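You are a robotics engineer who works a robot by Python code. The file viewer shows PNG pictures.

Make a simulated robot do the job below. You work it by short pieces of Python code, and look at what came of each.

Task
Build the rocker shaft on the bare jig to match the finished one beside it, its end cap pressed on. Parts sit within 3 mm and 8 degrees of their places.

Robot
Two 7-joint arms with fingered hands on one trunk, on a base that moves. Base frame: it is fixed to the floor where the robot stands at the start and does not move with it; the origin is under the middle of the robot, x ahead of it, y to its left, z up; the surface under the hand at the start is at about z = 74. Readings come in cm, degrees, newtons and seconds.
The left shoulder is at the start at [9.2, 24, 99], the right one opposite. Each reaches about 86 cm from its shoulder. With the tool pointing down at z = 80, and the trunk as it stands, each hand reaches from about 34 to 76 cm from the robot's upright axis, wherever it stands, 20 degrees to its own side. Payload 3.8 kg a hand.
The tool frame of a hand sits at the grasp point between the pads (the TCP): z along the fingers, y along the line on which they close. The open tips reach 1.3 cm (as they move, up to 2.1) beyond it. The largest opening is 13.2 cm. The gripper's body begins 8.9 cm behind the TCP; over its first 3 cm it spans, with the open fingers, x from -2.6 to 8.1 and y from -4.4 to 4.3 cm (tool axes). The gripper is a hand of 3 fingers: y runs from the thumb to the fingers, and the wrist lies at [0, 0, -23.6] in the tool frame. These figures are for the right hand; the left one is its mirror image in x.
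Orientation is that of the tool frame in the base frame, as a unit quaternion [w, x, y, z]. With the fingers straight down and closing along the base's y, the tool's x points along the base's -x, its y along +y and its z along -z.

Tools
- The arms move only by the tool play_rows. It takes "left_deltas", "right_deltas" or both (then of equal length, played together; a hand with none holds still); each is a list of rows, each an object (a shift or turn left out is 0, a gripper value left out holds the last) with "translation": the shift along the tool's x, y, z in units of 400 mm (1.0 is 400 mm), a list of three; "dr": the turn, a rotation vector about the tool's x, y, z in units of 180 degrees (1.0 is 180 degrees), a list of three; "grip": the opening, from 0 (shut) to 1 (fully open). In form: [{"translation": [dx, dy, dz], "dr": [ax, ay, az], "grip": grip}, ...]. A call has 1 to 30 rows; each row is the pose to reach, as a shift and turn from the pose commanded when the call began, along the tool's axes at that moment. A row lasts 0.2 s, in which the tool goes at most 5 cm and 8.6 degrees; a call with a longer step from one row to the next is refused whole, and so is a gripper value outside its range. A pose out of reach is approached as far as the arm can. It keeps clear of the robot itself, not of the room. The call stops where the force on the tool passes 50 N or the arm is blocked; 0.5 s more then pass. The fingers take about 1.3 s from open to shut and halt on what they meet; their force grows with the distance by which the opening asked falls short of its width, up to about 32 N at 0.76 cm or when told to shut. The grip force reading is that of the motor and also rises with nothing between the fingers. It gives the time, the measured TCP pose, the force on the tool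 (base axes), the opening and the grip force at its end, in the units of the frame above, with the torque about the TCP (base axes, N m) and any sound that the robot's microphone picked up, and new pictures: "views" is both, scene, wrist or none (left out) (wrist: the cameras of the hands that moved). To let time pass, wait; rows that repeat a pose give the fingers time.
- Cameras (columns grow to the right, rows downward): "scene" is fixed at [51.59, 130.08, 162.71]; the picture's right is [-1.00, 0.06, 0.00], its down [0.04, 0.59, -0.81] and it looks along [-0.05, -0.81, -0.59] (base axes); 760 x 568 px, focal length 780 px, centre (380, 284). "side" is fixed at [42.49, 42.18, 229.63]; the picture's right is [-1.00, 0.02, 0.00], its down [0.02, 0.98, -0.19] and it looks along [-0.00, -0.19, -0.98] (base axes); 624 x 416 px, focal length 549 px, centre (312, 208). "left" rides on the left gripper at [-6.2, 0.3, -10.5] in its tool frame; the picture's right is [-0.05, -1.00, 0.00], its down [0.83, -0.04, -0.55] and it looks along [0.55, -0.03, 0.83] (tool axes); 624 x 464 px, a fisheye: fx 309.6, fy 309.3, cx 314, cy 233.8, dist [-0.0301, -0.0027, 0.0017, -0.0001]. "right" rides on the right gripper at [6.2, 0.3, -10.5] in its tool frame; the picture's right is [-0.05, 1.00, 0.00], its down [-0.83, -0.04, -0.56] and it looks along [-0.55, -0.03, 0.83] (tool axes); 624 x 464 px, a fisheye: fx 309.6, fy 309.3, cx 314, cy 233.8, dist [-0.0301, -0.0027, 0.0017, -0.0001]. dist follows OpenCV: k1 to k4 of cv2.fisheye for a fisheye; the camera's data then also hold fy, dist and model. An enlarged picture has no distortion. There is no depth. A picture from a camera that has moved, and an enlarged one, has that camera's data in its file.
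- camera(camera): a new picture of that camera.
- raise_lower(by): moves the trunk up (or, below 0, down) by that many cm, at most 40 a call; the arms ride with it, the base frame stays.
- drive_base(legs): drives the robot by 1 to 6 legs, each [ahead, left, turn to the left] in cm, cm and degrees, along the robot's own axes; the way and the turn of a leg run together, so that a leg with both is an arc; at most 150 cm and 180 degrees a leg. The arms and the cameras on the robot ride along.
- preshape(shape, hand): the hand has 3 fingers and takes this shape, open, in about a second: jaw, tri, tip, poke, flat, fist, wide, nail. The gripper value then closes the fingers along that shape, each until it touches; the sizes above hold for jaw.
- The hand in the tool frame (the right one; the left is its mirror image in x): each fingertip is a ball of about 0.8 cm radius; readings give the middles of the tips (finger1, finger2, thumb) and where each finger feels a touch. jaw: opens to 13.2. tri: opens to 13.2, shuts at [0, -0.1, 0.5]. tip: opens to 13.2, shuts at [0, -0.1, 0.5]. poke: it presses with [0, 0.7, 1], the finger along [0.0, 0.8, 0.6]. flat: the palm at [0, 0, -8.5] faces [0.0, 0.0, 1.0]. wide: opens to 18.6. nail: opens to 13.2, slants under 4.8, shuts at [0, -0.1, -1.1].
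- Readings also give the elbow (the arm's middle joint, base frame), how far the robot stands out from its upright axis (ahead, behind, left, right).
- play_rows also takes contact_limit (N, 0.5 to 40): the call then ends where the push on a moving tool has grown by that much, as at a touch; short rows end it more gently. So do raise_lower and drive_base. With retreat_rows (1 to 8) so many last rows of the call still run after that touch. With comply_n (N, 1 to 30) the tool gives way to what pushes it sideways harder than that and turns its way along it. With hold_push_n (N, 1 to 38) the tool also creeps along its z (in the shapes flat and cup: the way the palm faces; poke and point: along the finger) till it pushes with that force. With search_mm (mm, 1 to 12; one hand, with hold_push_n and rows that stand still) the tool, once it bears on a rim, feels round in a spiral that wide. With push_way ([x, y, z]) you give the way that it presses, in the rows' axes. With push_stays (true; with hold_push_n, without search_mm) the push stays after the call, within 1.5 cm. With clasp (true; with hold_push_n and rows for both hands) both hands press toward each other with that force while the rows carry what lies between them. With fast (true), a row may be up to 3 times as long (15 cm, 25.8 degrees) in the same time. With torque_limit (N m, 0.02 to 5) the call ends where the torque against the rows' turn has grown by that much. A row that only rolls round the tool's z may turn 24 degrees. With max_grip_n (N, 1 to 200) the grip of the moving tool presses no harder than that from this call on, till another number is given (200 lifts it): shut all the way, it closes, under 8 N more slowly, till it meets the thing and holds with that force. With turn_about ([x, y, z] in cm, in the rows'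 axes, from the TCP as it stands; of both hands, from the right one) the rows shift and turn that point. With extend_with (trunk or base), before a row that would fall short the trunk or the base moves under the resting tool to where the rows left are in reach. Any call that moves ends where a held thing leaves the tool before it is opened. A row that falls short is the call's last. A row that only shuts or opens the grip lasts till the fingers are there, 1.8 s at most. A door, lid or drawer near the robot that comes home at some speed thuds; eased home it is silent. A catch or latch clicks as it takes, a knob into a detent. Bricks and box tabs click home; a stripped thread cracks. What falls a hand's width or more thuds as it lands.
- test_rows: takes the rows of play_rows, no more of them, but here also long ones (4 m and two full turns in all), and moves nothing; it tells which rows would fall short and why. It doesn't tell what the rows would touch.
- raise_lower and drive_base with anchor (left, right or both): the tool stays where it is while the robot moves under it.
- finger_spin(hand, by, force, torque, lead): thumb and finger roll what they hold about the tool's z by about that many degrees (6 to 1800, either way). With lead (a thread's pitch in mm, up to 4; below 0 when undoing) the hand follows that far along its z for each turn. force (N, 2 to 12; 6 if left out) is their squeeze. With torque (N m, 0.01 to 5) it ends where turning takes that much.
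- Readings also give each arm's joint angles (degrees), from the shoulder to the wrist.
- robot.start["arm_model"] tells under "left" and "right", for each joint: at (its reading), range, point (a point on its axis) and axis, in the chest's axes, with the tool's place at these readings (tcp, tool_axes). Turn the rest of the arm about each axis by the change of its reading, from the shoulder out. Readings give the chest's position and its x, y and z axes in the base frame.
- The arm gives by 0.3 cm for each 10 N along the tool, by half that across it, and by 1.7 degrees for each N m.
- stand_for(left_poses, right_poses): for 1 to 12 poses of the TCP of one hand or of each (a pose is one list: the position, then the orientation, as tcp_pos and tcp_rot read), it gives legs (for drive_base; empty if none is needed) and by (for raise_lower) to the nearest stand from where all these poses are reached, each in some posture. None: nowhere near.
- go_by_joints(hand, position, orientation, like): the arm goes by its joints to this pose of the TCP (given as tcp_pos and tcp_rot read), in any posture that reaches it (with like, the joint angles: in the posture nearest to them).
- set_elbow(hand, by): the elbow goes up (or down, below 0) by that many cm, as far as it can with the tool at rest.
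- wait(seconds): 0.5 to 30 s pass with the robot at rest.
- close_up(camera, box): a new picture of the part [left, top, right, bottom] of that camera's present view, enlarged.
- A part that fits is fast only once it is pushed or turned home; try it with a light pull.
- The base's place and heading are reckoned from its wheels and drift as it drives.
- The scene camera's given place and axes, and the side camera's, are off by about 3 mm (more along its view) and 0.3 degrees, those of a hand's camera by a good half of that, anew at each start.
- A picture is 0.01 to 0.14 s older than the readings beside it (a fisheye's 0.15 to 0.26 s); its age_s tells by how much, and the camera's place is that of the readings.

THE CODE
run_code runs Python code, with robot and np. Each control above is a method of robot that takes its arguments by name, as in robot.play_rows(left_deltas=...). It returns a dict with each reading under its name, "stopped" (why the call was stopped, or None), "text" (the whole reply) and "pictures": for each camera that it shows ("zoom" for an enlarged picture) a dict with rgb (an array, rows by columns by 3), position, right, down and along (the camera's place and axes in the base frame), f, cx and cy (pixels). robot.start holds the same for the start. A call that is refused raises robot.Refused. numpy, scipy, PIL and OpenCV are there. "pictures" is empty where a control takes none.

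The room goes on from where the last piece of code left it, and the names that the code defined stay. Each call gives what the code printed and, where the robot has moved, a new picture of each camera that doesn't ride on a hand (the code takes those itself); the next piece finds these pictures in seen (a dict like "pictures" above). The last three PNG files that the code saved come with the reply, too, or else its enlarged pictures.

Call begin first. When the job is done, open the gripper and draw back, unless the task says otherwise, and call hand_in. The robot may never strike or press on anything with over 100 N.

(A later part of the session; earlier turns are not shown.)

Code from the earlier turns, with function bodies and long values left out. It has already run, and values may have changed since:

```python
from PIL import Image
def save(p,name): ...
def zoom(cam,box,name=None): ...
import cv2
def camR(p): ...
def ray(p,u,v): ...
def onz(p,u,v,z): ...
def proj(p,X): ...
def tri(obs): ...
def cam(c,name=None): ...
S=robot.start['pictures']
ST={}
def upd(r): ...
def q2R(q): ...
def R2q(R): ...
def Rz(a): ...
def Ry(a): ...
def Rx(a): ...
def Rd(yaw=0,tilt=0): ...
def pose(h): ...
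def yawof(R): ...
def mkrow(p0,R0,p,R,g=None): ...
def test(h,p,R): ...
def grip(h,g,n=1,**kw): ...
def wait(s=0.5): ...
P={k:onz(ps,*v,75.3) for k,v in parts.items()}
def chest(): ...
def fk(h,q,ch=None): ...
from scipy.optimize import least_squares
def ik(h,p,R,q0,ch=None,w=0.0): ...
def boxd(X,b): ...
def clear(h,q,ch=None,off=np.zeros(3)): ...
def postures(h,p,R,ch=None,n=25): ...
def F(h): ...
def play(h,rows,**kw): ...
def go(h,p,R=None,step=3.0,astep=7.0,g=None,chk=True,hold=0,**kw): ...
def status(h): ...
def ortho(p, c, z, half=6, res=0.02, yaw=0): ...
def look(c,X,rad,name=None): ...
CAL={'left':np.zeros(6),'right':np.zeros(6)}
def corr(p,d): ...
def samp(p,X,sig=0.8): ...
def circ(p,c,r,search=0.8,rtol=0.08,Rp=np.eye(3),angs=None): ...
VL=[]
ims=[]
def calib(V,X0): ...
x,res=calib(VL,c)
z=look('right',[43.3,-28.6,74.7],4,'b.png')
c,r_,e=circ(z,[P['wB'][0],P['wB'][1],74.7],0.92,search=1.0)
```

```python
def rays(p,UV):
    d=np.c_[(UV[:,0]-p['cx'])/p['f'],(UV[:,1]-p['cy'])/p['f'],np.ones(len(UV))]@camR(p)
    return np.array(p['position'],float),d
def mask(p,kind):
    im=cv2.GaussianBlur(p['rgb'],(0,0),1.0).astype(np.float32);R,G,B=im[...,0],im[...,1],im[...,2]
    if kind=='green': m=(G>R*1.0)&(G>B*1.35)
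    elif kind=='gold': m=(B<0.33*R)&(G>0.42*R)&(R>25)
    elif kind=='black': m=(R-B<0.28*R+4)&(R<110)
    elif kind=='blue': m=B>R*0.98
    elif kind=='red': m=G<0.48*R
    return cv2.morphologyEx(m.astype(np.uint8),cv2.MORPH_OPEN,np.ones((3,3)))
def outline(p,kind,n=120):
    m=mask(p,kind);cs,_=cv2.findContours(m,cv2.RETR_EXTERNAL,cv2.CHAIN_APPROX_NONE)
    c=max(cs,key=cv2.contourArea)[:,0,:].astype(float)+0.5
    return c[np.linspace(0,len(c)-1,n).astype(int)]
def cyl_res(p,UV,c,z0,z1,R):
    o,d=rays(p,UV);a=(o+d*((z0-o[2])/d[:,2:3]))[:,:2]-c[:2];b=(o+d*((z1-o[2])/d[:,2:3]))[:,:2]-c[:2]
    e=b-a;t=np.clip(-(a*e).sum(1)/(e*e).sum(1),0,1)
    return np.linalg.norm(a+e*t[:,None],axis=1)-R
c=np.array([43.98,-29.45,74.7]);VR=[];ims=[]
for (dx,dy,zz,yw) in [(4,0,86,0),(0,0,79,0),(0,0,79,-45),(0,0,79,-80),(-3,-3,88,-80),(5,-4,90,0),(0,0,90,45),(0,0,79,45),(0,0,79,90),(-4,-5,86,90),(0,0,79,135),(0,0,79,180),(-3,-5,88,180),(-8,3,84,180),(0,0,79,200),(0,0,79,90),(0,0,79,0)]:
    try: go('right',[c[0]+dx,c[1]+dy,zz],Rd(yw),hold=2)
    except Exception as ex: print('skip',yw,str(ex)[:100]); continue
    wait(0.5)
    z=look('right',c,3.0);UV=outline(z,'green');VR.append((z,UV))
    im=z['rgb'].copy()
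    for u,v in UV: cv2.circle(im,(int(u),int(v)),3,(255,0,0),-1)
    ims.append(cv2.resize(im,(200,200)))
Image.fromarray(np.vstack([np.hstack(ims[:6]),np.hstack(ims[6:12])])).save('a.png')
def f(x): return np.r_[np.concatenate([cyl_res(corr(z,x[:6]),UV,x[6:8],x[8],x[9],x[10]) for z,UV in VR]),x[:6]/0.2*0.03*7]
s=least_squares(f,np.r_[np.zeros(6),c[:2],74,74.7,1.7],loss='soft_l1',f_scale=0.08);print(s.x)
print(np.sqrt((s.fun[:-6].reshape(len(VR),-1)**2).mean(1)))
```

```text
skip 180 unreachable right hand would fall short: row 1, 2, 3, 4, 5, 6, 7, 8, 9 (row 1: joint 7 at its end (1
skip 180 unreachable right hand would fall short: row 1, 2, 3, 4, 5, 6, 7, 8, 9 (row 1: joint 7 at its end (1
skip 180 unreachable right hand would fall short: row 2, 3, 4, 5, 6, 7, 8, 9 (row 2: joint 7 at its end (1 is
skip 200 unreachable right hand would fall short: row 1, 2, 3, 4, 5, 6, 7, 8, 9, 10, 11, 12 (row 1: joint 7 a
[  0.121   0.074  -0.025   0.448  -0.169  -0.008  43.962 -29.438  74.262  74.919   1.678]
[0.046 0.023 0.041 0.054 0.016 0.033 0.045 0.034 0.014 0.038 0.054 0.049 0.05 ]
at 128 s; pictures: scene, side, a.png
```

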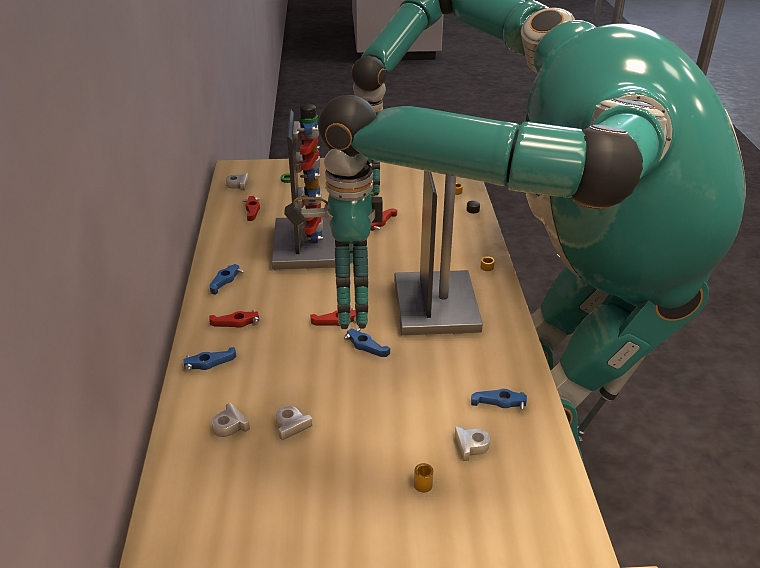

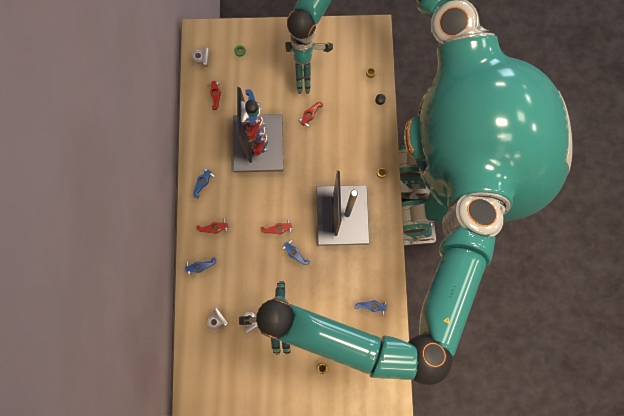

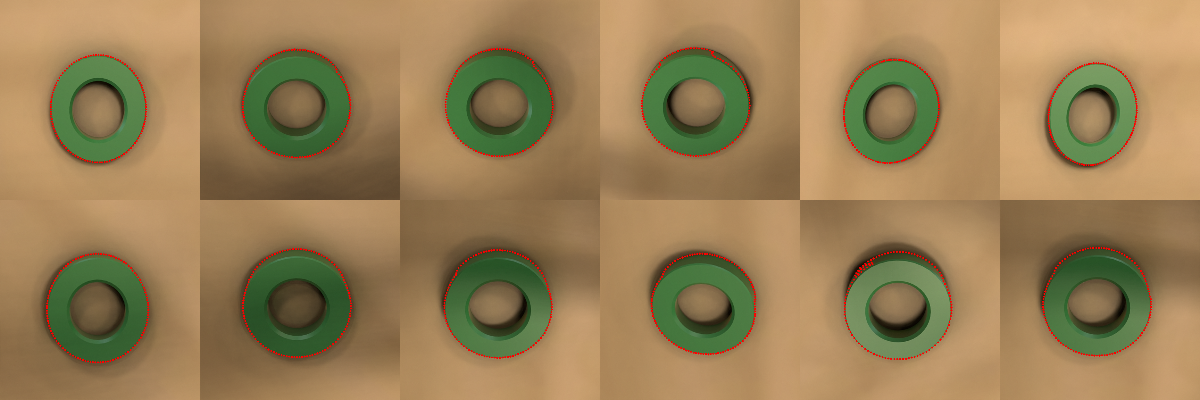

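```python
P['wB']=np.array([43.96,-29.44,74.8])
c=np.array([42.4,-16,75.3]);VR=[];ims=[]
for (dx,dy,zz,yw) in [(4,-2,86,0),(0,0,79,0),(0,0,79,-45),(0,0,79,-90),(0,0,79,-125),(-3,-3,88,-125),(0,-4,84,-90),(3,-4,90,0),(-4,3,84,0),(0,0,90,45),(0,0,79,45),(0,0,79,90),(-4,-5,86,90),(0,0,79,130),(-2,-3,86,130),(0,0,79,60),(0,0,79,0)]:
    try: go('right',[c[0]+dx,c[1]+dy,zz],Rd(yw),hold=2)
    except Exception as ex: print('skip',yw,str(ex)[:100]); continue
    wait(0.5)
    z=look('right',c,3.5)
    cc,rr,e=circ(z,c,0.92)
    VR.append((z,proj(z,cc)[0]));print(dx,dy,zz,yw,cc,round(rr,3),round(e,4))
    ims.append(ortho(z,cc,cc[2],1.5,0.02))
Image.fromarray(np.vstack([np.hstack(ims[:7]),np.hstack(ims[7:14])])).save('a.png')
x,res=calib(VR,c);print(x);print(np.linalg.norm(res,axis=1))
```

```text
4 -2 86 0 [ 42.864 -16.108  75.3  ] 0.938 0.0018
0 0 79 0 [ 42.953 -16.122  75.3  ] 0.941 0.0021
0 0 79 -45 [ 42.693 -16.032  75.3  ] 0.944 0.0019
0 0 79 -90 [ 42.684 -16.094  75.3  ] 0.939 0.002
0 0 79 -125 [ 42.712 -15.974  75.3  ] 0.939 0.002
-3 -3 88 -125 [ 42.638 -16.018  75.3  ] 0.941 0.0023
0 -4 84 -90 [ 42.717 -16.035  75.3  ] 0.94 0.0022
3 -4 90 0 [ 42.861 -15.982  75.3  ] 0.937 0.002
-4 3 84 0 [ 42.91  -16.084  75.3  ] 0.943 0.0022
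0 0 90 45 [ 42.774 -15.897  75.3  ] 0.94 0.0018
0 0 79 45 [ 43.033 -15.745  75.3  ] 0.945 0.002
0 0 79 90 [ 42.821 -15.704  75.3  ] 0.942 0.0023
-4 -5 86 90 [ 42.725 -15.716  75.3  ] 0.938 0.0018
0 0 79 130 [ 42.661 -15.708  75.3  ] 0.941 0.002
-2 -3 86 130 [ 42.765 -15.781  75.3  ] 0.938 0.0021
0 0 79 60 [ 42.863 -15.713  75.3  ] 0.94 0.002
0 0 79 0 [ 42.884 -15.932  75.3  ] 0.943 0.0018
[  0.052  -0.14   -0.099  -0.174  -0.002   0.033  42.743 -15.916  75.44 ]
[0.14  0.148 0.131 0.004 0.121 0.049 0.036 0.023 0.092 0.101 0.135 0.034 0.105 0.033 0.059 0.08  0.058]
at 167 s; pictures: scene, side, a.png
```

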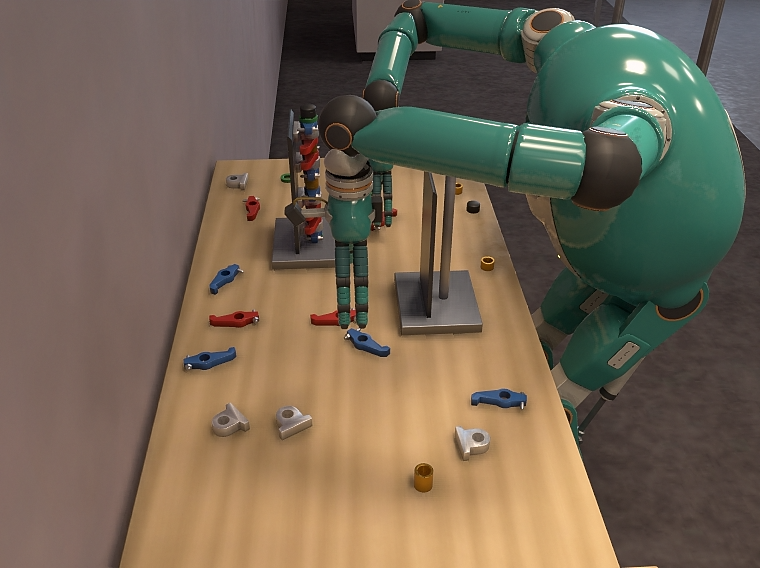

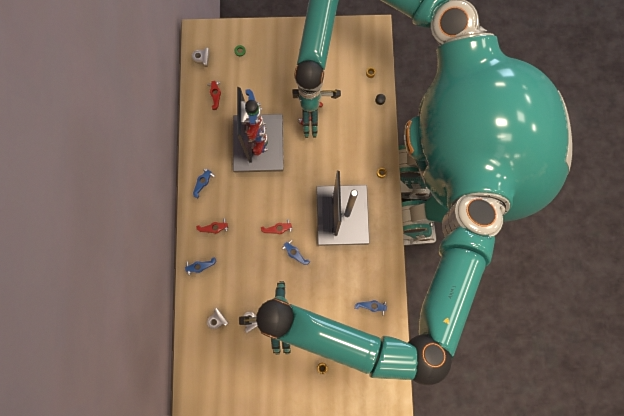

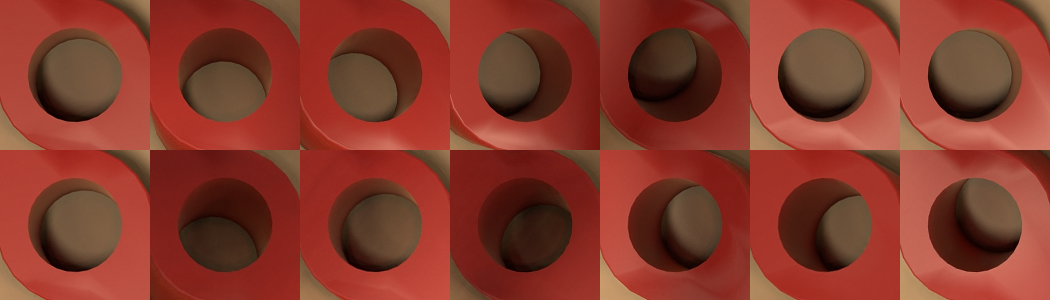

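```python
CAL['right']=x[:6].copy();P['redB']=x[6:].copy()
def look(c,X,rad,name=None):
    p=cam(c);uv=proj(p,X)[0];d=np.linalg.norm(np.array(X)-p['position']);s=p['f']*rad/d
    H,W=p['rgb'].shape[:2]
    box=[max(0,uv[0]-s),max(0,uv[1]-s),min(W,uv[0]+s),min(H,uv[1]+s)]
    z=zoom(c,box,name)
    return corr(z,CAL[c]) if c in CAL else z
go('right',[42,-16,88],Rd(0));go('right',[42,-8,88],Rd(0,25),hold=2);wait(.5);status('right')
m1=look('right',[57,-7,81],6.5,'a.png')
go('right',[42,-8,97],Rd(0,35),hold=2);wait(.5)
m2=look('right',[57,-7,90],6.5,'b.png')
go('right',[42,-8,104],Rd(0,35),hold=2);wait(.5)
m3=look('right',[57,-7,99],6.5,'c.png')
```

```text
right [42.1  -7.88 88.06] yaw -0.38 z [ 0.42  -0.005 -0.908] F [-0.17  0.25 -0.12] w 13.19 gf 0.1 q [105.6, 53.5, -77.4, 135.6, 64.4, -91.8, 16.6]
at 173 s; pictures: scene, side, a.png, b.png, c.png
```

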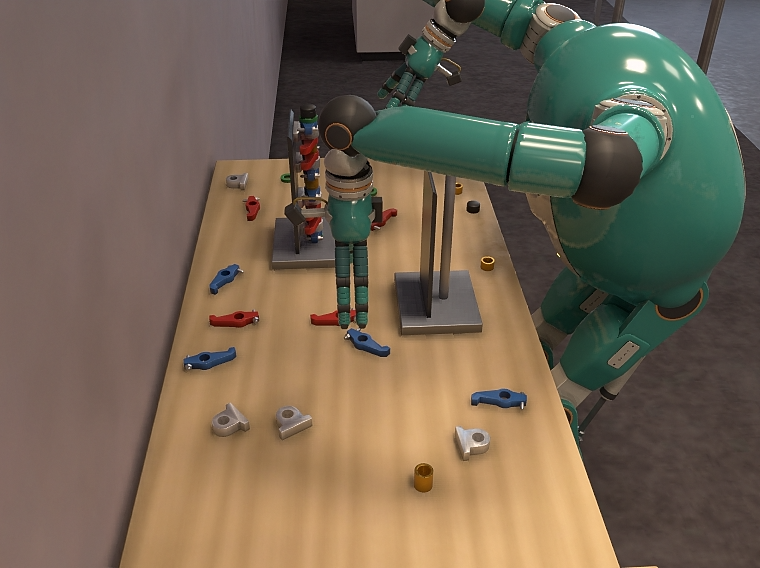

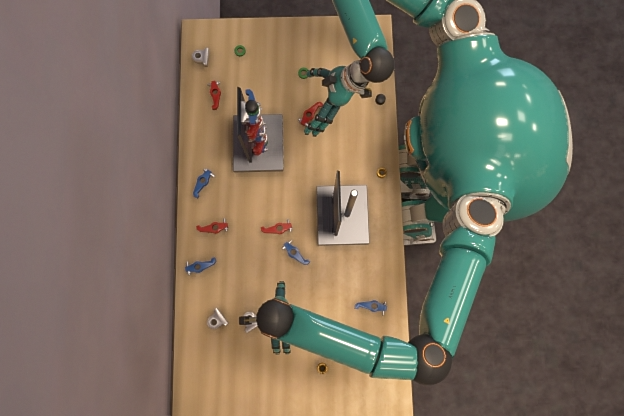

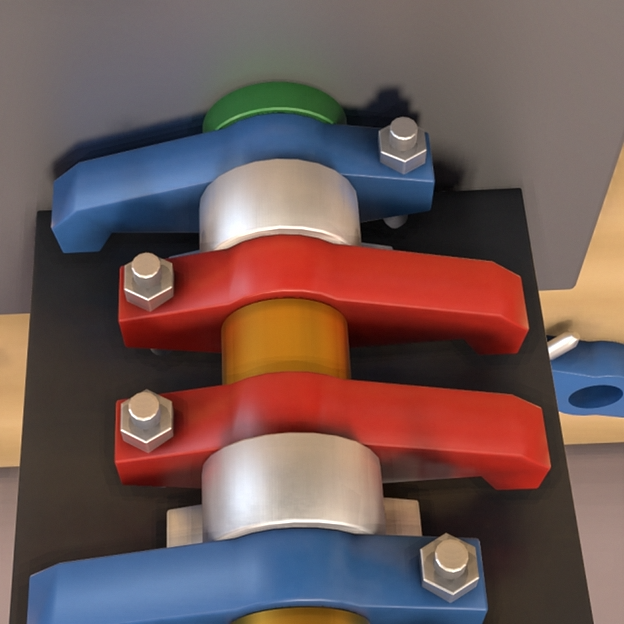

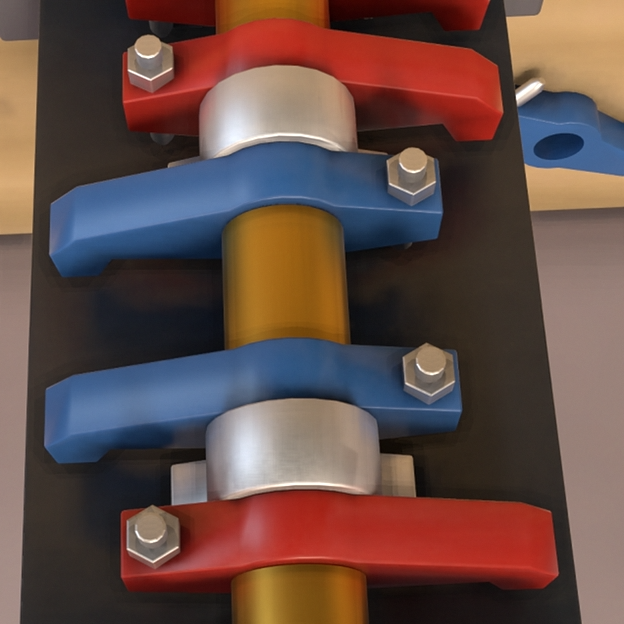

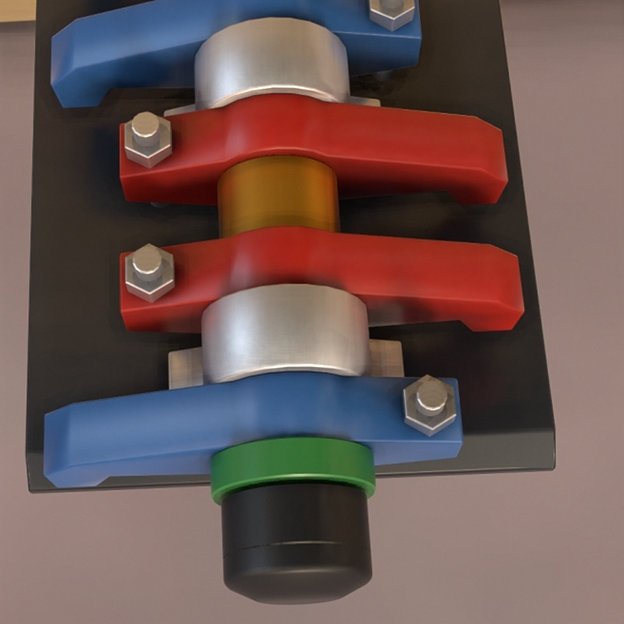

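```python
print('red2 screw',tri([(m1,144,405),(m2,147,48)]))
print('blue2 screw',tri([(m1,451,555),(m2,413,161)]))
print('red3 screw',tri([(m2,151,523),(m3,145,124)]))
def elev(p,xp,y0,z0,z1,hw=7,res=0.025):
    n=int((z1-z0)/res);m=int(2*hw/res);ii,jj=np.mgrid[0:n,0:m]
    L=np.stack([xp+0*ii,y0+hw-(jj+.5)*res,z1-(ii+.5)*res],-1).reshape(-1,3)
    uv=proj(p,L).reshape(n,m,2).astype(np.float32)-0.5
    im=cv2.remap(p['rgb'],uv[...,0],uv[...,1],cv2.INTER_CUBIC)
    for zz in range(int(np.ceil(z0)),int(z1)+1):
        y=int((z1-zz)/res);cv2.line(im,(0,y),(25,y),(255,255,0),1);cv2.putText(im,str(zz),(28,y+4),0,0.4,(255,255,0),1)
    return im
for nm,pp,uvs in [('m1',m1,[(275,82),(275,112),(280,159),(283,237),(287,298),(290,373),(293,434),(297,529),(300,608)]),('m2',m2,[(274,19),(277,66),(280,143),(283,205),(289,339),(292,399),(296,491),(299,567)]),('m3',m3,[(270,18),(274,95),(277,155),(281,227),(285,285),(289,375),(292,438),(294,482),(297,543)])]:
    out=[]
    for u,v in uvs:
        o,d=ray(pp,u,v);out.append([(o+d*(xx-o[0])/d[0])[2] for xx in (55.3,55.7)])
    print(nm,pp['position'],np.array(out).T)
a=elev(m1,55.5,-7.5,74,88,res=0.03);b=elev(m2,55.5,-7.5,84,98,res=0.03);c_=elev(m3,55.5,-7.5,93,107,res=0.03)
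Image.fromarray(np.hstack([a,b,c_])).save('a.png')
```

```text
red2 screw (array([ 54.908, -10.213,  84.138]), [0.006448509047401405, 0.006448509047399608])
blue2 screw (array([54.822, -4.6  , 87.378]), [0.025868863952134002, 0.02586886395213545])
red3 screw (array([ 55.481, -10.256,  94.893]), [0.033480487897810135, 0.03348048789780919])
m1 [31.886 -7.549 95.053] [[75.95  76.813 78.122 80.159 81.652 83.376 84.696 86.618 88.105]
 [75.623 76.502 77.833 79.905 81.423 83.176 84.519 86.474 87.986]]
m2 [ 30.579  -7.81  102.078] [[83.224 84.494 86.489 88.027 91.153 92.473 94.407 95.929]
 [82.918 84.209 86.237 87.799 90.976 92.317 94.283 95.829]]
m3 [ 30.74   -7.799 109.037] [[ 92.434  94.432  95.922  97.638  98.967 100.937 102.255 103.147 104.349]
 [ 92.164  94.195  95.709  97.452  98.803 100.805 102.144 103.051 104.272]]
at 173 s; pictures: a.png
```

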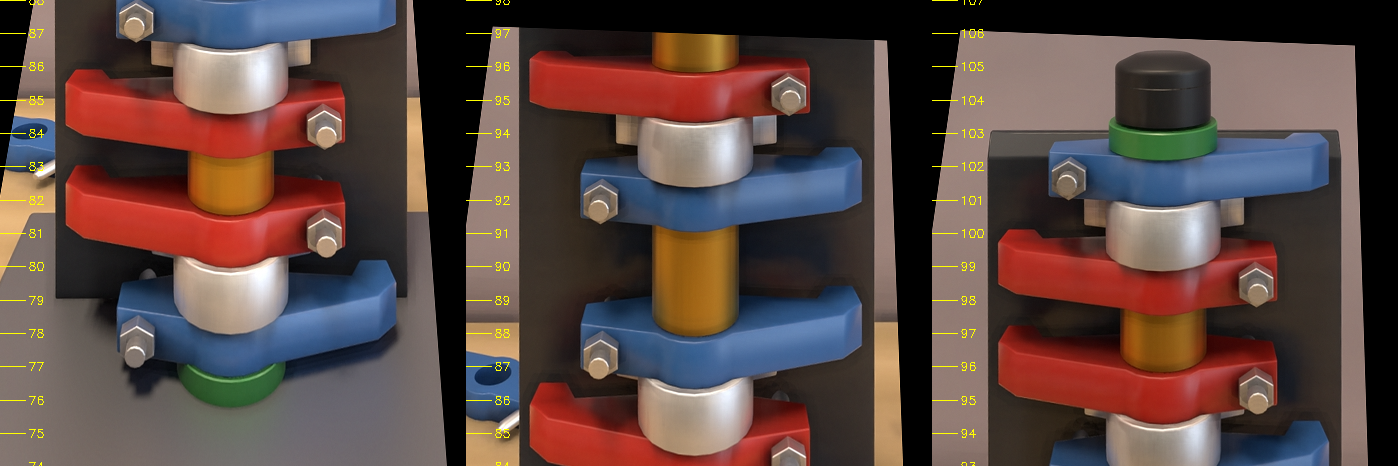

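```python
go('right',[38,-22,112],Rd(0))
go('left',[30,52,95],Rd(60)); go('left',[17,58,82],Rd(90),hold=2); wait(.5); status('left')
p=corr(cam('left','a.png'),CAL['left'])
def elevy(p,yp,x0,x1,z0,z1,res=0.1):
    n=int((z1-z0)/res);m=int((x1-x0)/res);ii,jj=np.mgrid[0:n,0:m]
    L=np.stack([x1-(jj+.5)*res,yp+0*ii,z1-(ii+.5)*res],-1).reshape(-1,3)
    uv=proj(p,L).reshape(n,m,2).astype(np.float32)-0.5
    im=cv2.remap(p['rgb'],uv[...,0],uv[...,1],cv2.INTER_CUBIC)
    for zz in range(int(z0),int(z1)+1,5):
        y=int((z1-zz)/res);cv2.line(im,(0,y),(25,y),(255,255,0),1);cv2.putText(im,str(zz),(28,y+4),0,0.4,(255,255,0),1)
    for xx in range(int(x0),int(x1)+1,5):
        x=int((x1-xx)/res);cv2.line(im,(x,0),(x,n),(255,255,0),1);cv2.putText(im,str(xx),(x+2,12),0,0.4,(255,255,0),1)
    return im
z=corr(zoom('left',[180,200,460,440]),CAL['left'])
Image.fromarray(elevy(z,0,-20,40,30,100)).save('b.png')
```

```text
left [16.87 58.16 82.01] yaw 90.00 z [-0.003  0.    -1.   ] F [ 0.12 -0.24 -0.26] w 13.19 gf 0.1 q [90.4, 144.3, -111.6, 120.5, -78.7, 51.5, -12.2]
at 179 s; pictures: scene, side, a.png, b.png
```

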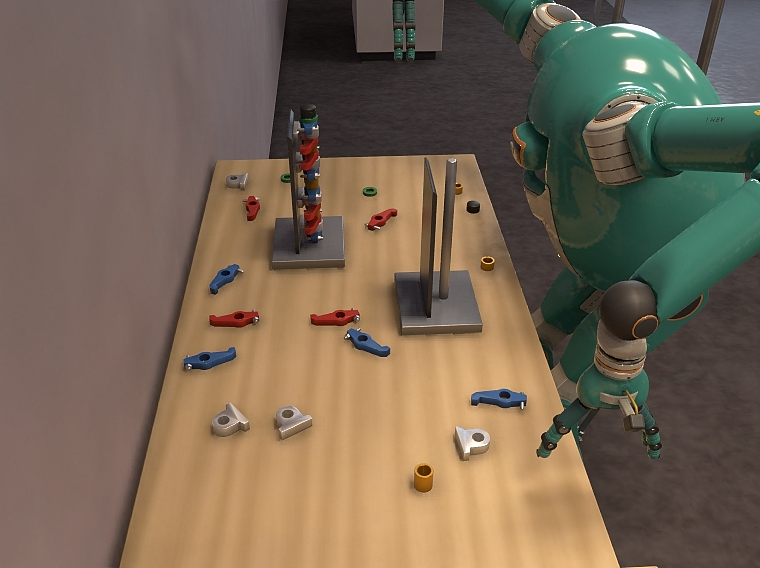

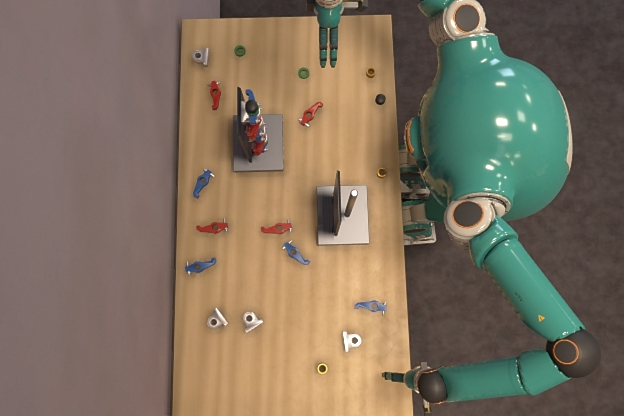

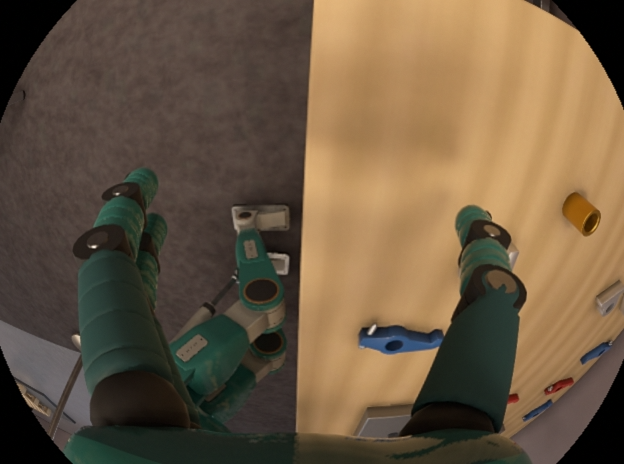

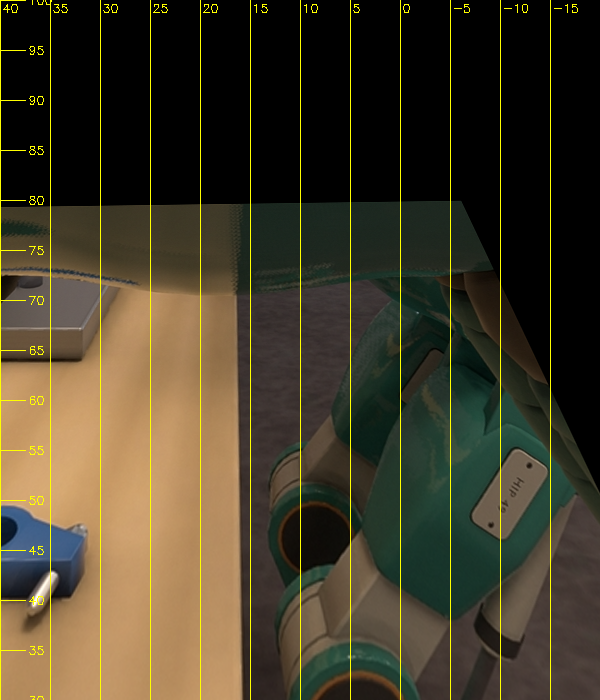

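```python
go('left',[20,54,84],Rd(90,-30),hold=2); wait(.5); status('left')
p=corr(cam('left'),CAL['left'])
z=corr(zoom('left',[120,150,420,440]),CAL['left'])
Image.fromarray(elevy(z,0,-20,40,50,115)).save('b.png')
```

```text
left [19.96 53.86 84.01] yaw 90.08 z [ 0.    -0.497 -0.868] F [ 0.14 -0.05  0.2 ] w 13.19 gf 0.1 q [98.9, 135.2, -118.3, 100.5, -42.7, 70.2, -37.7]
at 181 s; pictures: scene, side, b.png
```

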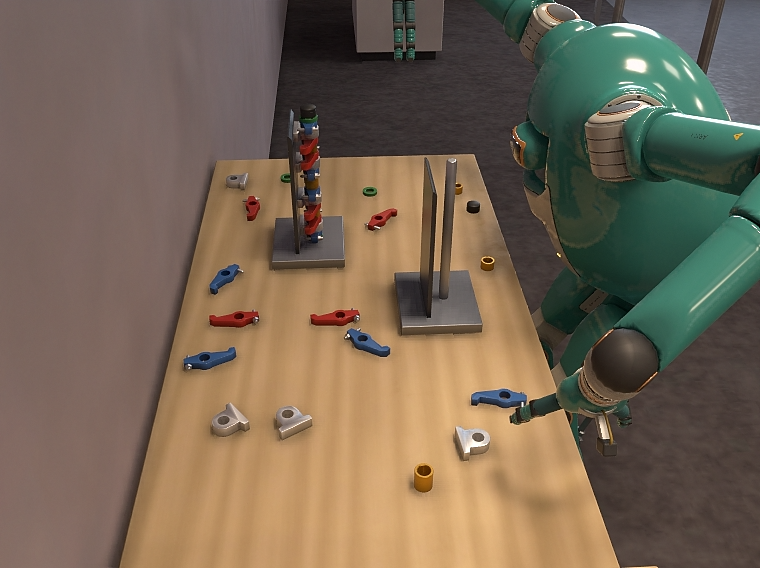

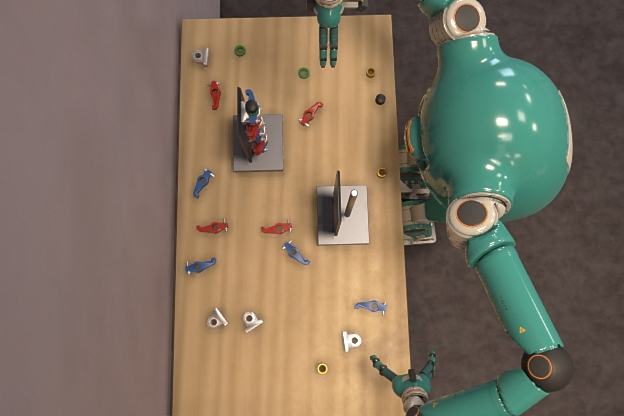

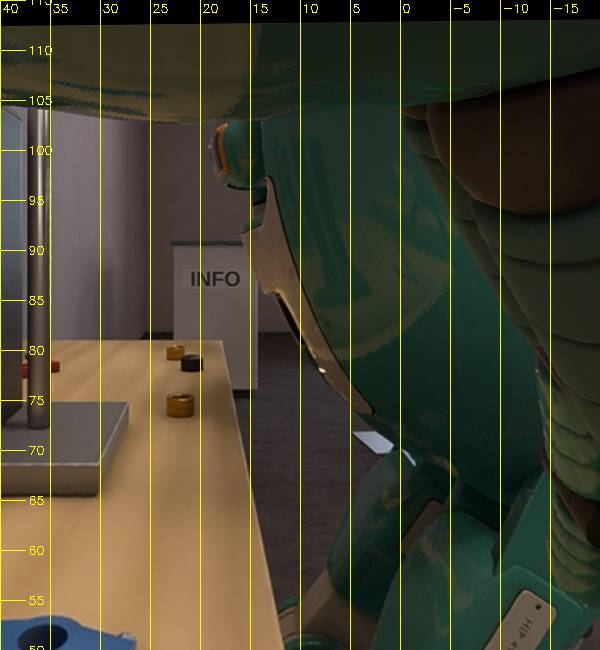

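```python
go('left',[30,50,100],Rd(30)); go('left',[38,45,114],Rd(0))
def arc(r,a0,a1,n=8): a=np.radians(np.linspace(a0,a1,n)); return [(r*np.cos(t),r*np.sin(t)) for t in a]
# part frame: X = toward the plate (v), Y = left, as in the finished stack
RK=[(3.37,-0.58),(3.37,0.6)]+arc(1.52,46,135)+[(-3.8,0.8),(-4.2,1.56),(-5.04,1.53),(-5.12,0.5),(-4.39,-0.16)]+arc(1.52,228,316)
POLY={'blue':np.array([(v,u) for u,v in RK]),'red':np.array([(v,-u) for u,v in RK]),
      'ped':np.array([(v,u) for u,v in [(2.65,2.84),(-2.65,2.84),(-2.65,2.02),(-1.77,1.68)]+arc(1.76,180,360,14)+[(1.77,1.68),(2.65,2.02)]])}
TH={'blue':1.4,'red':1.4,'ped':1.8,'w':0.8}
ZT=74.1
def polysamp(poly,ds=0.12):
    X=[];N=[]
    for a,b in zip(poly,np.roll(poly,-1,0)):
        L=np.linalg.norm(b-a);n=max(1,int(round(L/ds)));t=(b-a)/L
        for i in range(n): X.append(a+(b-a)*(i+.5)/n);N.append([t[1],-t[0]])
    return np.c_[np.array(X),np.zeros(len(X))],np.c_[np.array(N),np.zeros(len(X))]
def fityaw(p,kind,c,y0=0,span=180,Rp=np.eye(3),eps=0.05):
    X,N=polysamp(POLY[kind]);ys=np.arange(y0-span,y0+span+.01,0.5 if span>20 else 0.1)
    Rs=np.array([Rp@Rz(y) for y in ys])
    A=c+np.einsum('kij,nj->kni',Rs,X+N*eps);B=c+np.einsum('kij,nj->kni',Rs,X-N*eps)
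    s=np.sqrt(np.linalg.norm(samp(p,A)-samp(p,B),axis=-1)).mean(1)
    return float(ys[s.argmax()]),float(s.max())
def kindof(k): return 'blue' if k.startswith('blue') else 'red' if k.startswith('red') else 'ped' if k.startswith('ped') else k
def draw(p,kind,c,yaw,Rp=np.eye(3),r=0.925):
    im=p['rgb'].copy()
    if kind in POLY:
        X=np.c_[POLY[kind],np.zeros(len(POLY[kind]))]@(Rp@Rz(yaw)).T+c
        cv2.polylines(im,[np.round(proj(p,X)*16-8).astype(np.int32)],True,(255,255,0),1,cv2.LINE_AA,4)
    X=np.c_[np.array(arc(r,0,360,40)),np.zeros(40)]@Rp.T+c
    cv2.polylines(im,[np.round(proj(p,X)*16-8).astype(np.int32)],True,(0,255,255),1,cv2.LINE_AA,4)
    return im
P['blueC']=np.array([47.7,25,75.5])
YW={};ims=[]
for k in P:
    kd=kindof(k)
    if kd not in POLY: continue
    uv=proj(S['side'],P[k])[0];z=zoom('side',[uv[0]-39,uv[1]-26,uv[0]+39,uv[1]+26])
    c,r_,e=circ(z,[P[k][0],P[k][1],ZT+TH[kd]],0.92,search=1.4,rtol=0.0)
    y,s=fityaw(z,kd,c,eps=0.1);YW[k]=y;print(k,c,round(r_,2),y,round(s,1));ims.append(cv2.resize(draw(z,kd,c,y),(312,208)))
    if k not in('pedC','redB'): P[k]=c
Image.fromarray(np.vstack([np.hstack(ims[i:i+4]) for i in(0,4,8)])).save('a.png')
```

```text
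pedA [ 75.158 -34.649  75.9  ] 0.93 175.5 7.6
redA [ 69.936 -23.224  75.5  ] 0.92 8.5 6.5
redB [ 42.188 -15.439  75.5  ] 0.93 145.0 7.9
blueA [73.252  3.858 75.5  ] 0.93 146.0 6.7
redC [69.425 17.735 75.5  ] 0.93 -78.5 6.7
redD [51.132 18.348 75.5  ] 0.93 -77.0 7.3
blueB [74.264 28.819 75.5  ] 0.93 -79.0 7.0
blueC [47.355 25.244 75.5  ] 0.93 -138.0 8.2
blueD [25.211 40.705 75.5  ] 0.93 78.0 8.6
pedB [69.501 44.114 75.9  ] 0.93 -143.0 11.6
pedC [59.738 43.297 75.9  ] 0.93 121.0 12.5
pedD [29.671 49.39  75.9  ] 0.94 26.0 2.9
at 187 s; pictures: scene, side, a.png
```

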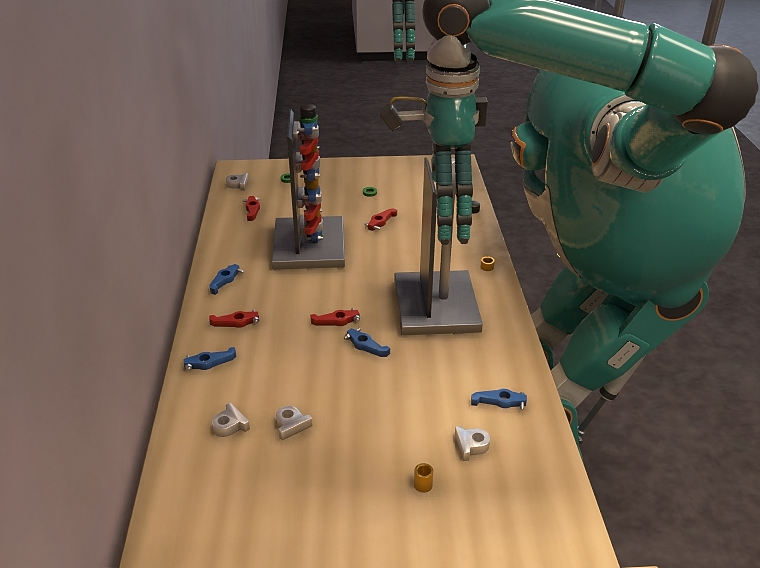

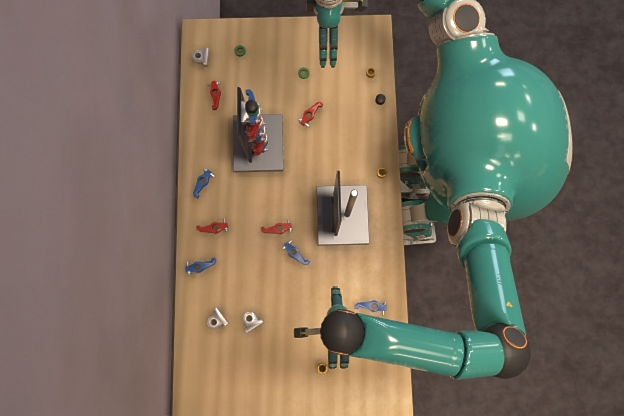

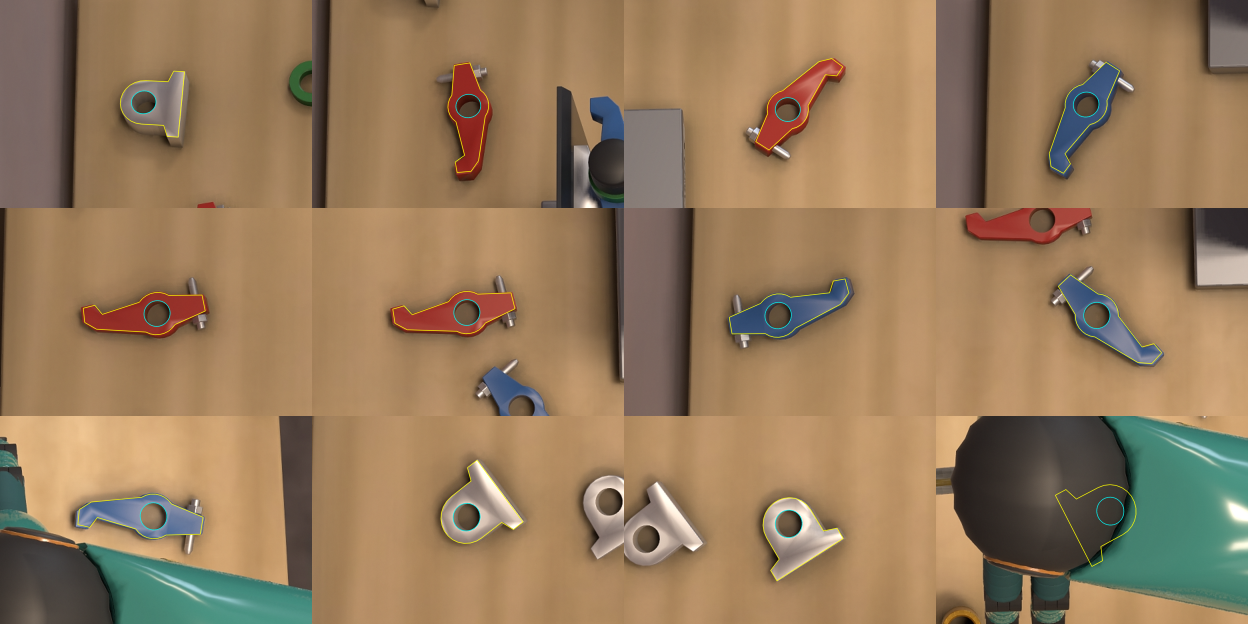

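```python
P['pedD']=np.array([30.9,50,75.9]);YW['pedD']=5
def chestat(x,y,hd):
    return np.array([x,y,0])+Rz(hd)@np.array([3.1,0,110.05]),Rz(hd)@Ry(23.9)
Q0={'left':np.array([115,80,-110,80,-70,65,-60.]),'right':np.array([115,80,-110,80,70,-65,60.])}
def ikbest(h,p,R,ch):
    best=None
    for q7 in(-120,0,120):
        q0=Q0[h].copy();q0[6]=q7
        q,e=ik(h,np.array(p,float),R,q0,ch)
        if best is None or e<best[1]: best=(q,e)
        if e<0.05: break
    return best
for k,h,yw,stands in [('blueA','left',146,[(8,0,0),(8,0,-15),(8,-5,-20),(8,8,-25),(8,-10,-15)]),('blueA','right',-34,[(8,20,0),(8,25,10),(8,15,10)]),('redC','left',191,[(8,0,0),(8,8,-10),(8,12,-15)]),('blueB','left',191,[(8,0,0),(8,8,-10),(8,12,-15)]),('pedB','left',217,[(8,0,0),(8,8,-10),(8,12,-15)]),('pedA','right',-5,[(8,0,0),(8,-8,10),(8,-12,15)]),('redA','right',0,[(8,0,0),(8,-8,10),(8,-12,15)])]:
    for st in stands:
        ch=chestat(*st);q,e=ikbest(h,[P[k][0]+.5,P[k][1],75.4],Rd(yw),ch)
        print(k,h,st,q.round(0),round(e,2),clear(h,q,ch),fk(h,q,ch)[2][3].round(0))
```

```text
blueA left (8, 0, 0) [ 108.    9. -101.   11.  -66.   77.   80.] 0.07 {'bare': -4.9, 'master': 3.1, 'table': 6.8, 'wall': 2.8} [ 46.  13. 105.]
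blueA left (8, 0, -15) [ 118.   43. -124.   62.  -54.   56.  100.] 0.0 {'bare': 0.6, 'master': 6.3, 'table': 6.8, 'wall': 2.8} [ 54.  20. 114.]
blueA left (8, -5, -20) [ 117.   59. -124.   75.  -61.   53.  102.] 0.0 {'bare': 0.7, 'master': 6.4, 'table': 6.8, 'wall': 2.7} [ 55.  20. 116.]
blueA left (8, 8, -25) [ 119.   48. -128.   67.  -53.   53.  108.] 0.0 {'bare': 1.5, 'master': 7.2, 'table': 6.8, 'wall': 2.7} [ 57.  22. 116.]
blueA left (8, -10, -15) [ 116.   57. -123.   71.  -60.   54.   96.] 0.0 {'bare': 0.8, 'master': 5.6, 'table': 6.8, 'wall': 2.8} [ 53.  18. 115.]
blueA right (8, 20, 0) [104.  35. -90.  44. 100. -74. -26.] 0.0 {'bare': 7.7, 'master': -5.5, 'table': 6.8, 'wall': 2.7} [ 48.  -8. 107.]
blueA right (8, 25, 10) [102.  61. -96.  66. 103. -67. -21.] 0.0 {'bare': 4.0, 'master': -5.5, 'table': 6.8, 'wall': 2.7} [ 49. -10. 110.]
blueA right (8, 15, 10) [ 96.  48. -77.  61.  88. -77. -12.] 0.0 {'bare': 11.0, 'master': -5.5, 'table': 6.8, 'wall': 2.7} [ 51. -14. 106.]
redC left (8, 0, 0) [ 122.   39. -131.   63.  -48.   53.  131.] 0.0 {'bare': 2.8, 'master': 15.2, 'table': 6.8, 'wall': 6.6} [ 47.  28. 116.]
redC left (8, 8, -10) [ 126.   42. -138.   74.  -45.   46.  141.] 0.0 {'bare': 5.7, 'master': 15.2, 'table': 6.8, 'wall': 6.6} [ 51.  31. 118.]
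redC left (8, 12, -15) [ 130.   42. -145.   77.  -39.   41.  143.] 0.0 {'bare': 7.3, 'master': 15.2, 'table': 6.8, 'wall': 6.6} [ 53.  31. 120.]
blueB left (8, 0, 0) [ 110.   42. -119.   39.  -51.   65.  112.] 0.0 {'bare': 1.5, 'master': 25.4, 'table': 6.8, 'wall': 1.7} [ 47.  32. 110.]
blueB left (8, 8, -10) [ 117.   53. -131.   61.  -48.   54.  126.] 0.0 {'bare': 6.3, 'master': 27.1, 'table': 6.8, 'wall': 1.7} [ 51.  37. 115.]
blueB left (8, 12, -15) [ 120.   56. -134.   68.  -49.   51.  132.] 0.0 {'bare': 8.2, 'master': 27.2, 'table': 6.8, 'wall': 1.7} [ 53.  39. 116.]
pedB left (8, 0, 0) [ 108.   60. -123.   47.  -48.   61.  124.] 0.0 {'bare': 5.1, 'master': 34.6, 'table': 6.8, 'wall': 6.5} [ 43.  41. 112.]
pedB left (8, 8, -10) [ 119.   71. -139.   72.  -48.   48.  139.] 0.0 {'bare': 8.2, 'master': 38.1, 'table': 6.8, 'wall': 6.5} [ 46.  47. 117.]
pedB left (8, 12, -15) [ 124.   75. -145.   80.  -50.   44.  145.] 0.0 {'bare': 9.3, 'master': 39.4, 'table': 6.8, 'wall': 6.5} [ 48.  49. 119.]
pedA right (8, 0, 0) [ 99.  41. -86.  21. 103. -77. -85.] 0.0 {'bare': 28.1, 'master': 13.0, 'table': 6.8, 'wall': 0.8} [ 47. -32. 105.]
pedA right (8, -8, 10) [ 96.  62. -88.  57. 101. -71. -60.] 0.0 {'bare': 33.3, 'master': 19.2, 'table': 6.8, 'wall': 0.8} [ 49. -44. 108.]
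pedA right (8, -12, 15) [100.  68. -97.  66. 105. -65. -53.] 0.0 {'bare': 35.6, 'master': 19.9, 'table': 6.8, 'wall': 0.8} [ 51. -47. 111.]
redA right (8, 0, 0) [102.  51. -92.  63.  99. -70. -56.] 0.0 {'bare': 28.8, 'master': 7.5, 'table': 6.8, 'wall': 6.1} [ 45. -36. 109.]
redA right (8, -8, 10) [ 99.  59. -88.  76.  94. -70. -42.] 0.0 {'bare': 33.3, 'master': 8.1, 'table': 6.8, 'wall': 6.1} [ 50. -42. 109.]
redA right (8, -12, 15) [103.  62. -97.  81.  98. -65. -36.] 0.0 {'bare': 35.6, 'master': 8.1, 'table': 6.8, 'wall': 6.1} [ 52. -43. 111.]
at 187 s; pictures: none, as the robot has not moved
```

```python
def wrap(a): return (a+180)%360-180
def locate(h,k,search=1.0,span=12,zt=None):
    kd=kindof(k);wait(0.5)
    c0=np.array([P[k][0],P[k][1],(ZT if zt is None else zt)+TH[kd]])
    z=look(h,c0,6.0 if kd!='ped' else 4.5)
    c,r_,e=circ(z,c0,0.925,search=search,rtol=0.04)
    y,s=fityaw(z,kd,c,YW[k],span)
    print(k,'at',c,'r %.3f e %.4f yaw %.1f s %.1f'%(r_,e,y,s))
    if e>0.008 or s<4.5: 
        Image.fromarray(draw(z,kd,c,y)).save('bad.png'); raise Exception('poor fit')
    P[k]=c;YW[k]=y
    return draw(z,kd,c,y)
# grips: (centre X,Y in the part frame, hand yaw - part yaw, width)
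GR={'blue':(0.51,-0.68,186.8,8.05),'red':(0.51,0.68,-6.8,8.05),'ped':(-0.15,0,0,3.3)}
def gpose(k,gr,flip=False):
    g=P[k]+Rz(YW[k])@np.array([gr[0],gr[1],0]);return g[:2],YW[k]+gr[2]+(180 if flip else 0)
def armclear(h): return clear(h,ST[h+'_joint angles'])
xy,yw=gpose('blueC',GR['blue']);yw=wrap(yw);print(xy,yw)
go('left',[48,38,100],Rd(yw),g=0.73); go('left',[*xy,90],Rd(yw)); print(armclear('left'))
go('left',[*xy,80],Rd(yw),hold=1); print(armclear('left'));status('left');print(ST['left_fingertips'])
Image.fromarray(locate('left','blueC')).save('a.png'); cam('left','b.png');
```

```text
[46.521 25.408] 48.80000000000001
{'bare': 6.1, 'master': 22.7, 'table': 21.4, 'wall': 30.2}
{'bare': 4.6, 'master': 21.9, 'table': 11.5, 'wall': 30.1}
left [46.39 25.45 79.95] yaw 48.67 z [-0.    -0.004 -1.   ] F [-0.3 -0.6 -0.4] w 9.53 gf 0.0 q [-52.2, 146.4, 56.7, 103.6, -74.3, 54.0, 9.2]
[[-1.22, 5.47, 0.6], [1.28, 5.64, 0.51], [0.01, -5.67, 0.36]]
blueC at [47.956 24.905 75.5  ] r 0.929 e 0.0029 yaw -138.3 s 5.5
at 192 s; pictures: scene, side, a.png, b.png
```

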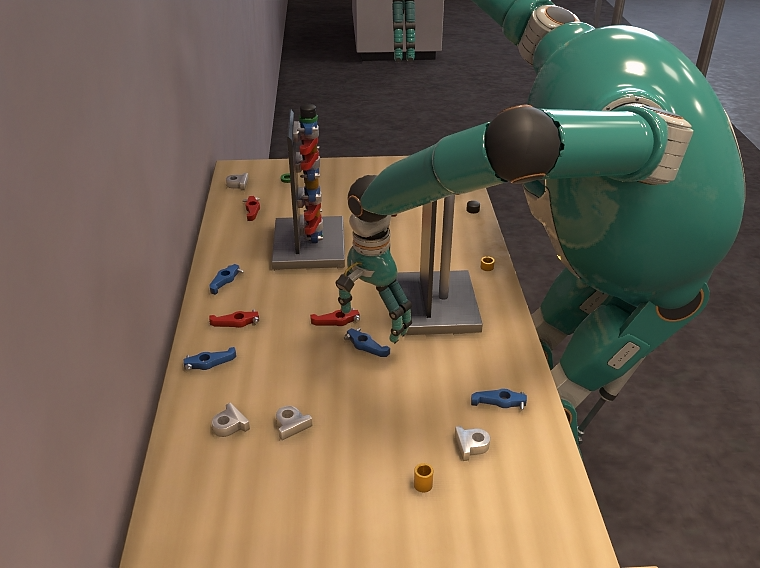

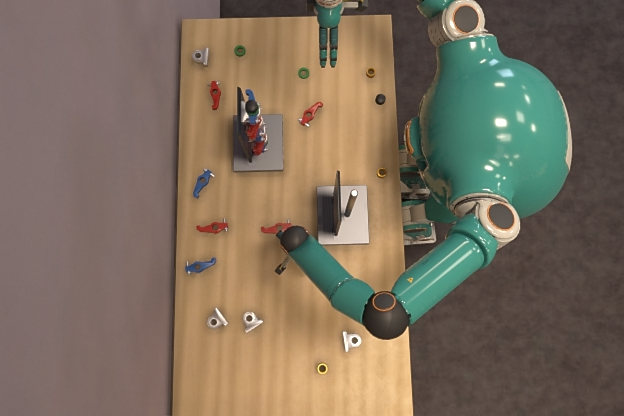

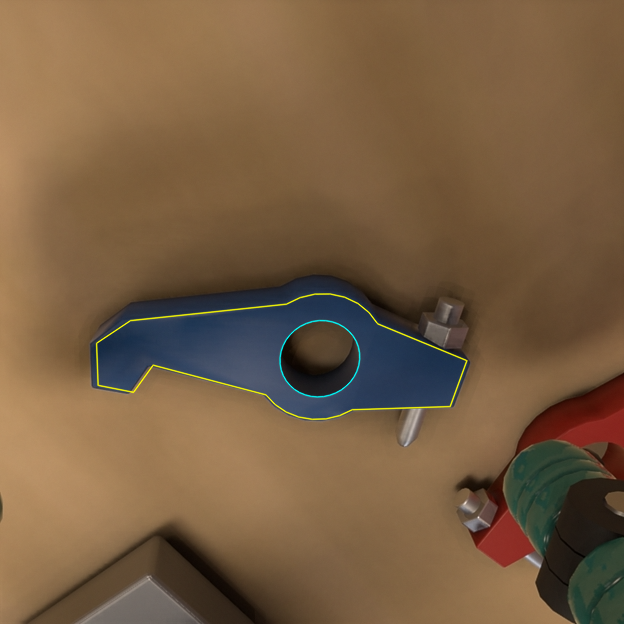

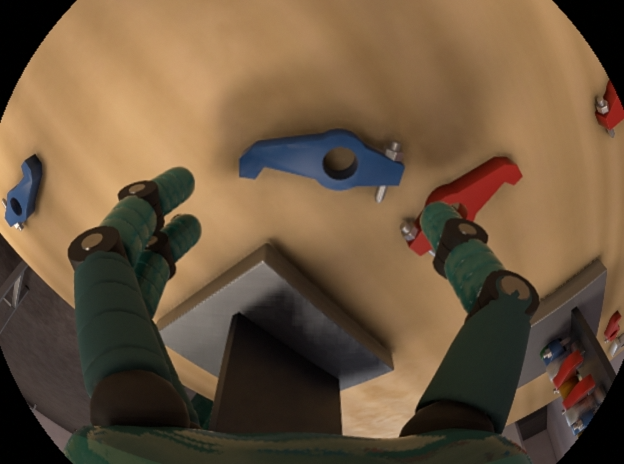

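```python
RK=[(3.39,-0.59),(3.39,0.6)]+arc(1.53,46,135)+[(-3.82,0.8),(-4.24,1.57),(-5.1,1.55),(-5.2,0.5),(-4.45,-0.18)]+arc(1.53,228,316)
POLY['blue']=np.array([(v,u) for u,v in RK]);POLY['red']=np.array([(v,-u) for u,v in RK])
GR['blue']=(0.51,-0.72,186.8,8.1);GR['red']=(0.51,0.72,-6.8,8.1)
def rel(h,d,Rnew=None,step=1.0,hold=0,**kw):
    p,R=pose(h);return go(h,p+np.array(d,float),R if Rnew is None else Rnew,step=step,hold=hold,**kw)
def touches(h): return {k:v for k,v in ST.items() if k.startswith(h) and 'touch' in k}
xy,yw=gpose('blueC',GR['blue'])
go('left',[*xy,77.5],Rd(yw),hold=1);status('left')
r=go('left',[*xy,75.0],Rd(yw),step=0.25,contact_limit=3.0,chk=False);status('left');print(ST['left_fingertips']);print(r['text'][:200])
cam('left','a.png');
```

```text
left [46.97 25.23 77.62] yaw 48.67 z [-0.002 -0.005 -1.   ] F [-0.1 -0.5  0.2] w 9.53 gf 0.0 q [-64.3, 146.5, 68.2, 100.4, -81.1, 57.4, 10.5]
left [46.99 25.2  77.62] yaw 48.67 z [-0.002 -0.005 -1.   ] F [ 0.3  0.3 -0.8] w 9.53 gf 0.2 q [-64.2, 146.5, 68.2, 100.4, -81.1, 57.4, 10.5]
[[-1.22, 5.47, 0.6], [1.28, 5.64, 0.51], [0.01, -5.67, 0.36]]
time: 193.5
left_tcp_pos: [46.99, 25.2, 77.62]
left_tcp_rot: [-0.002, -0.412, 0.911, -0.002]
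left_wrist_force: [0.3, 0.3, -0.8]
left_torque: [-0.04, 0.01, 0.02]
left_grip_width: 9.53
left_grasp_force:
at 194 s; pictures: scene, side, a.png
```

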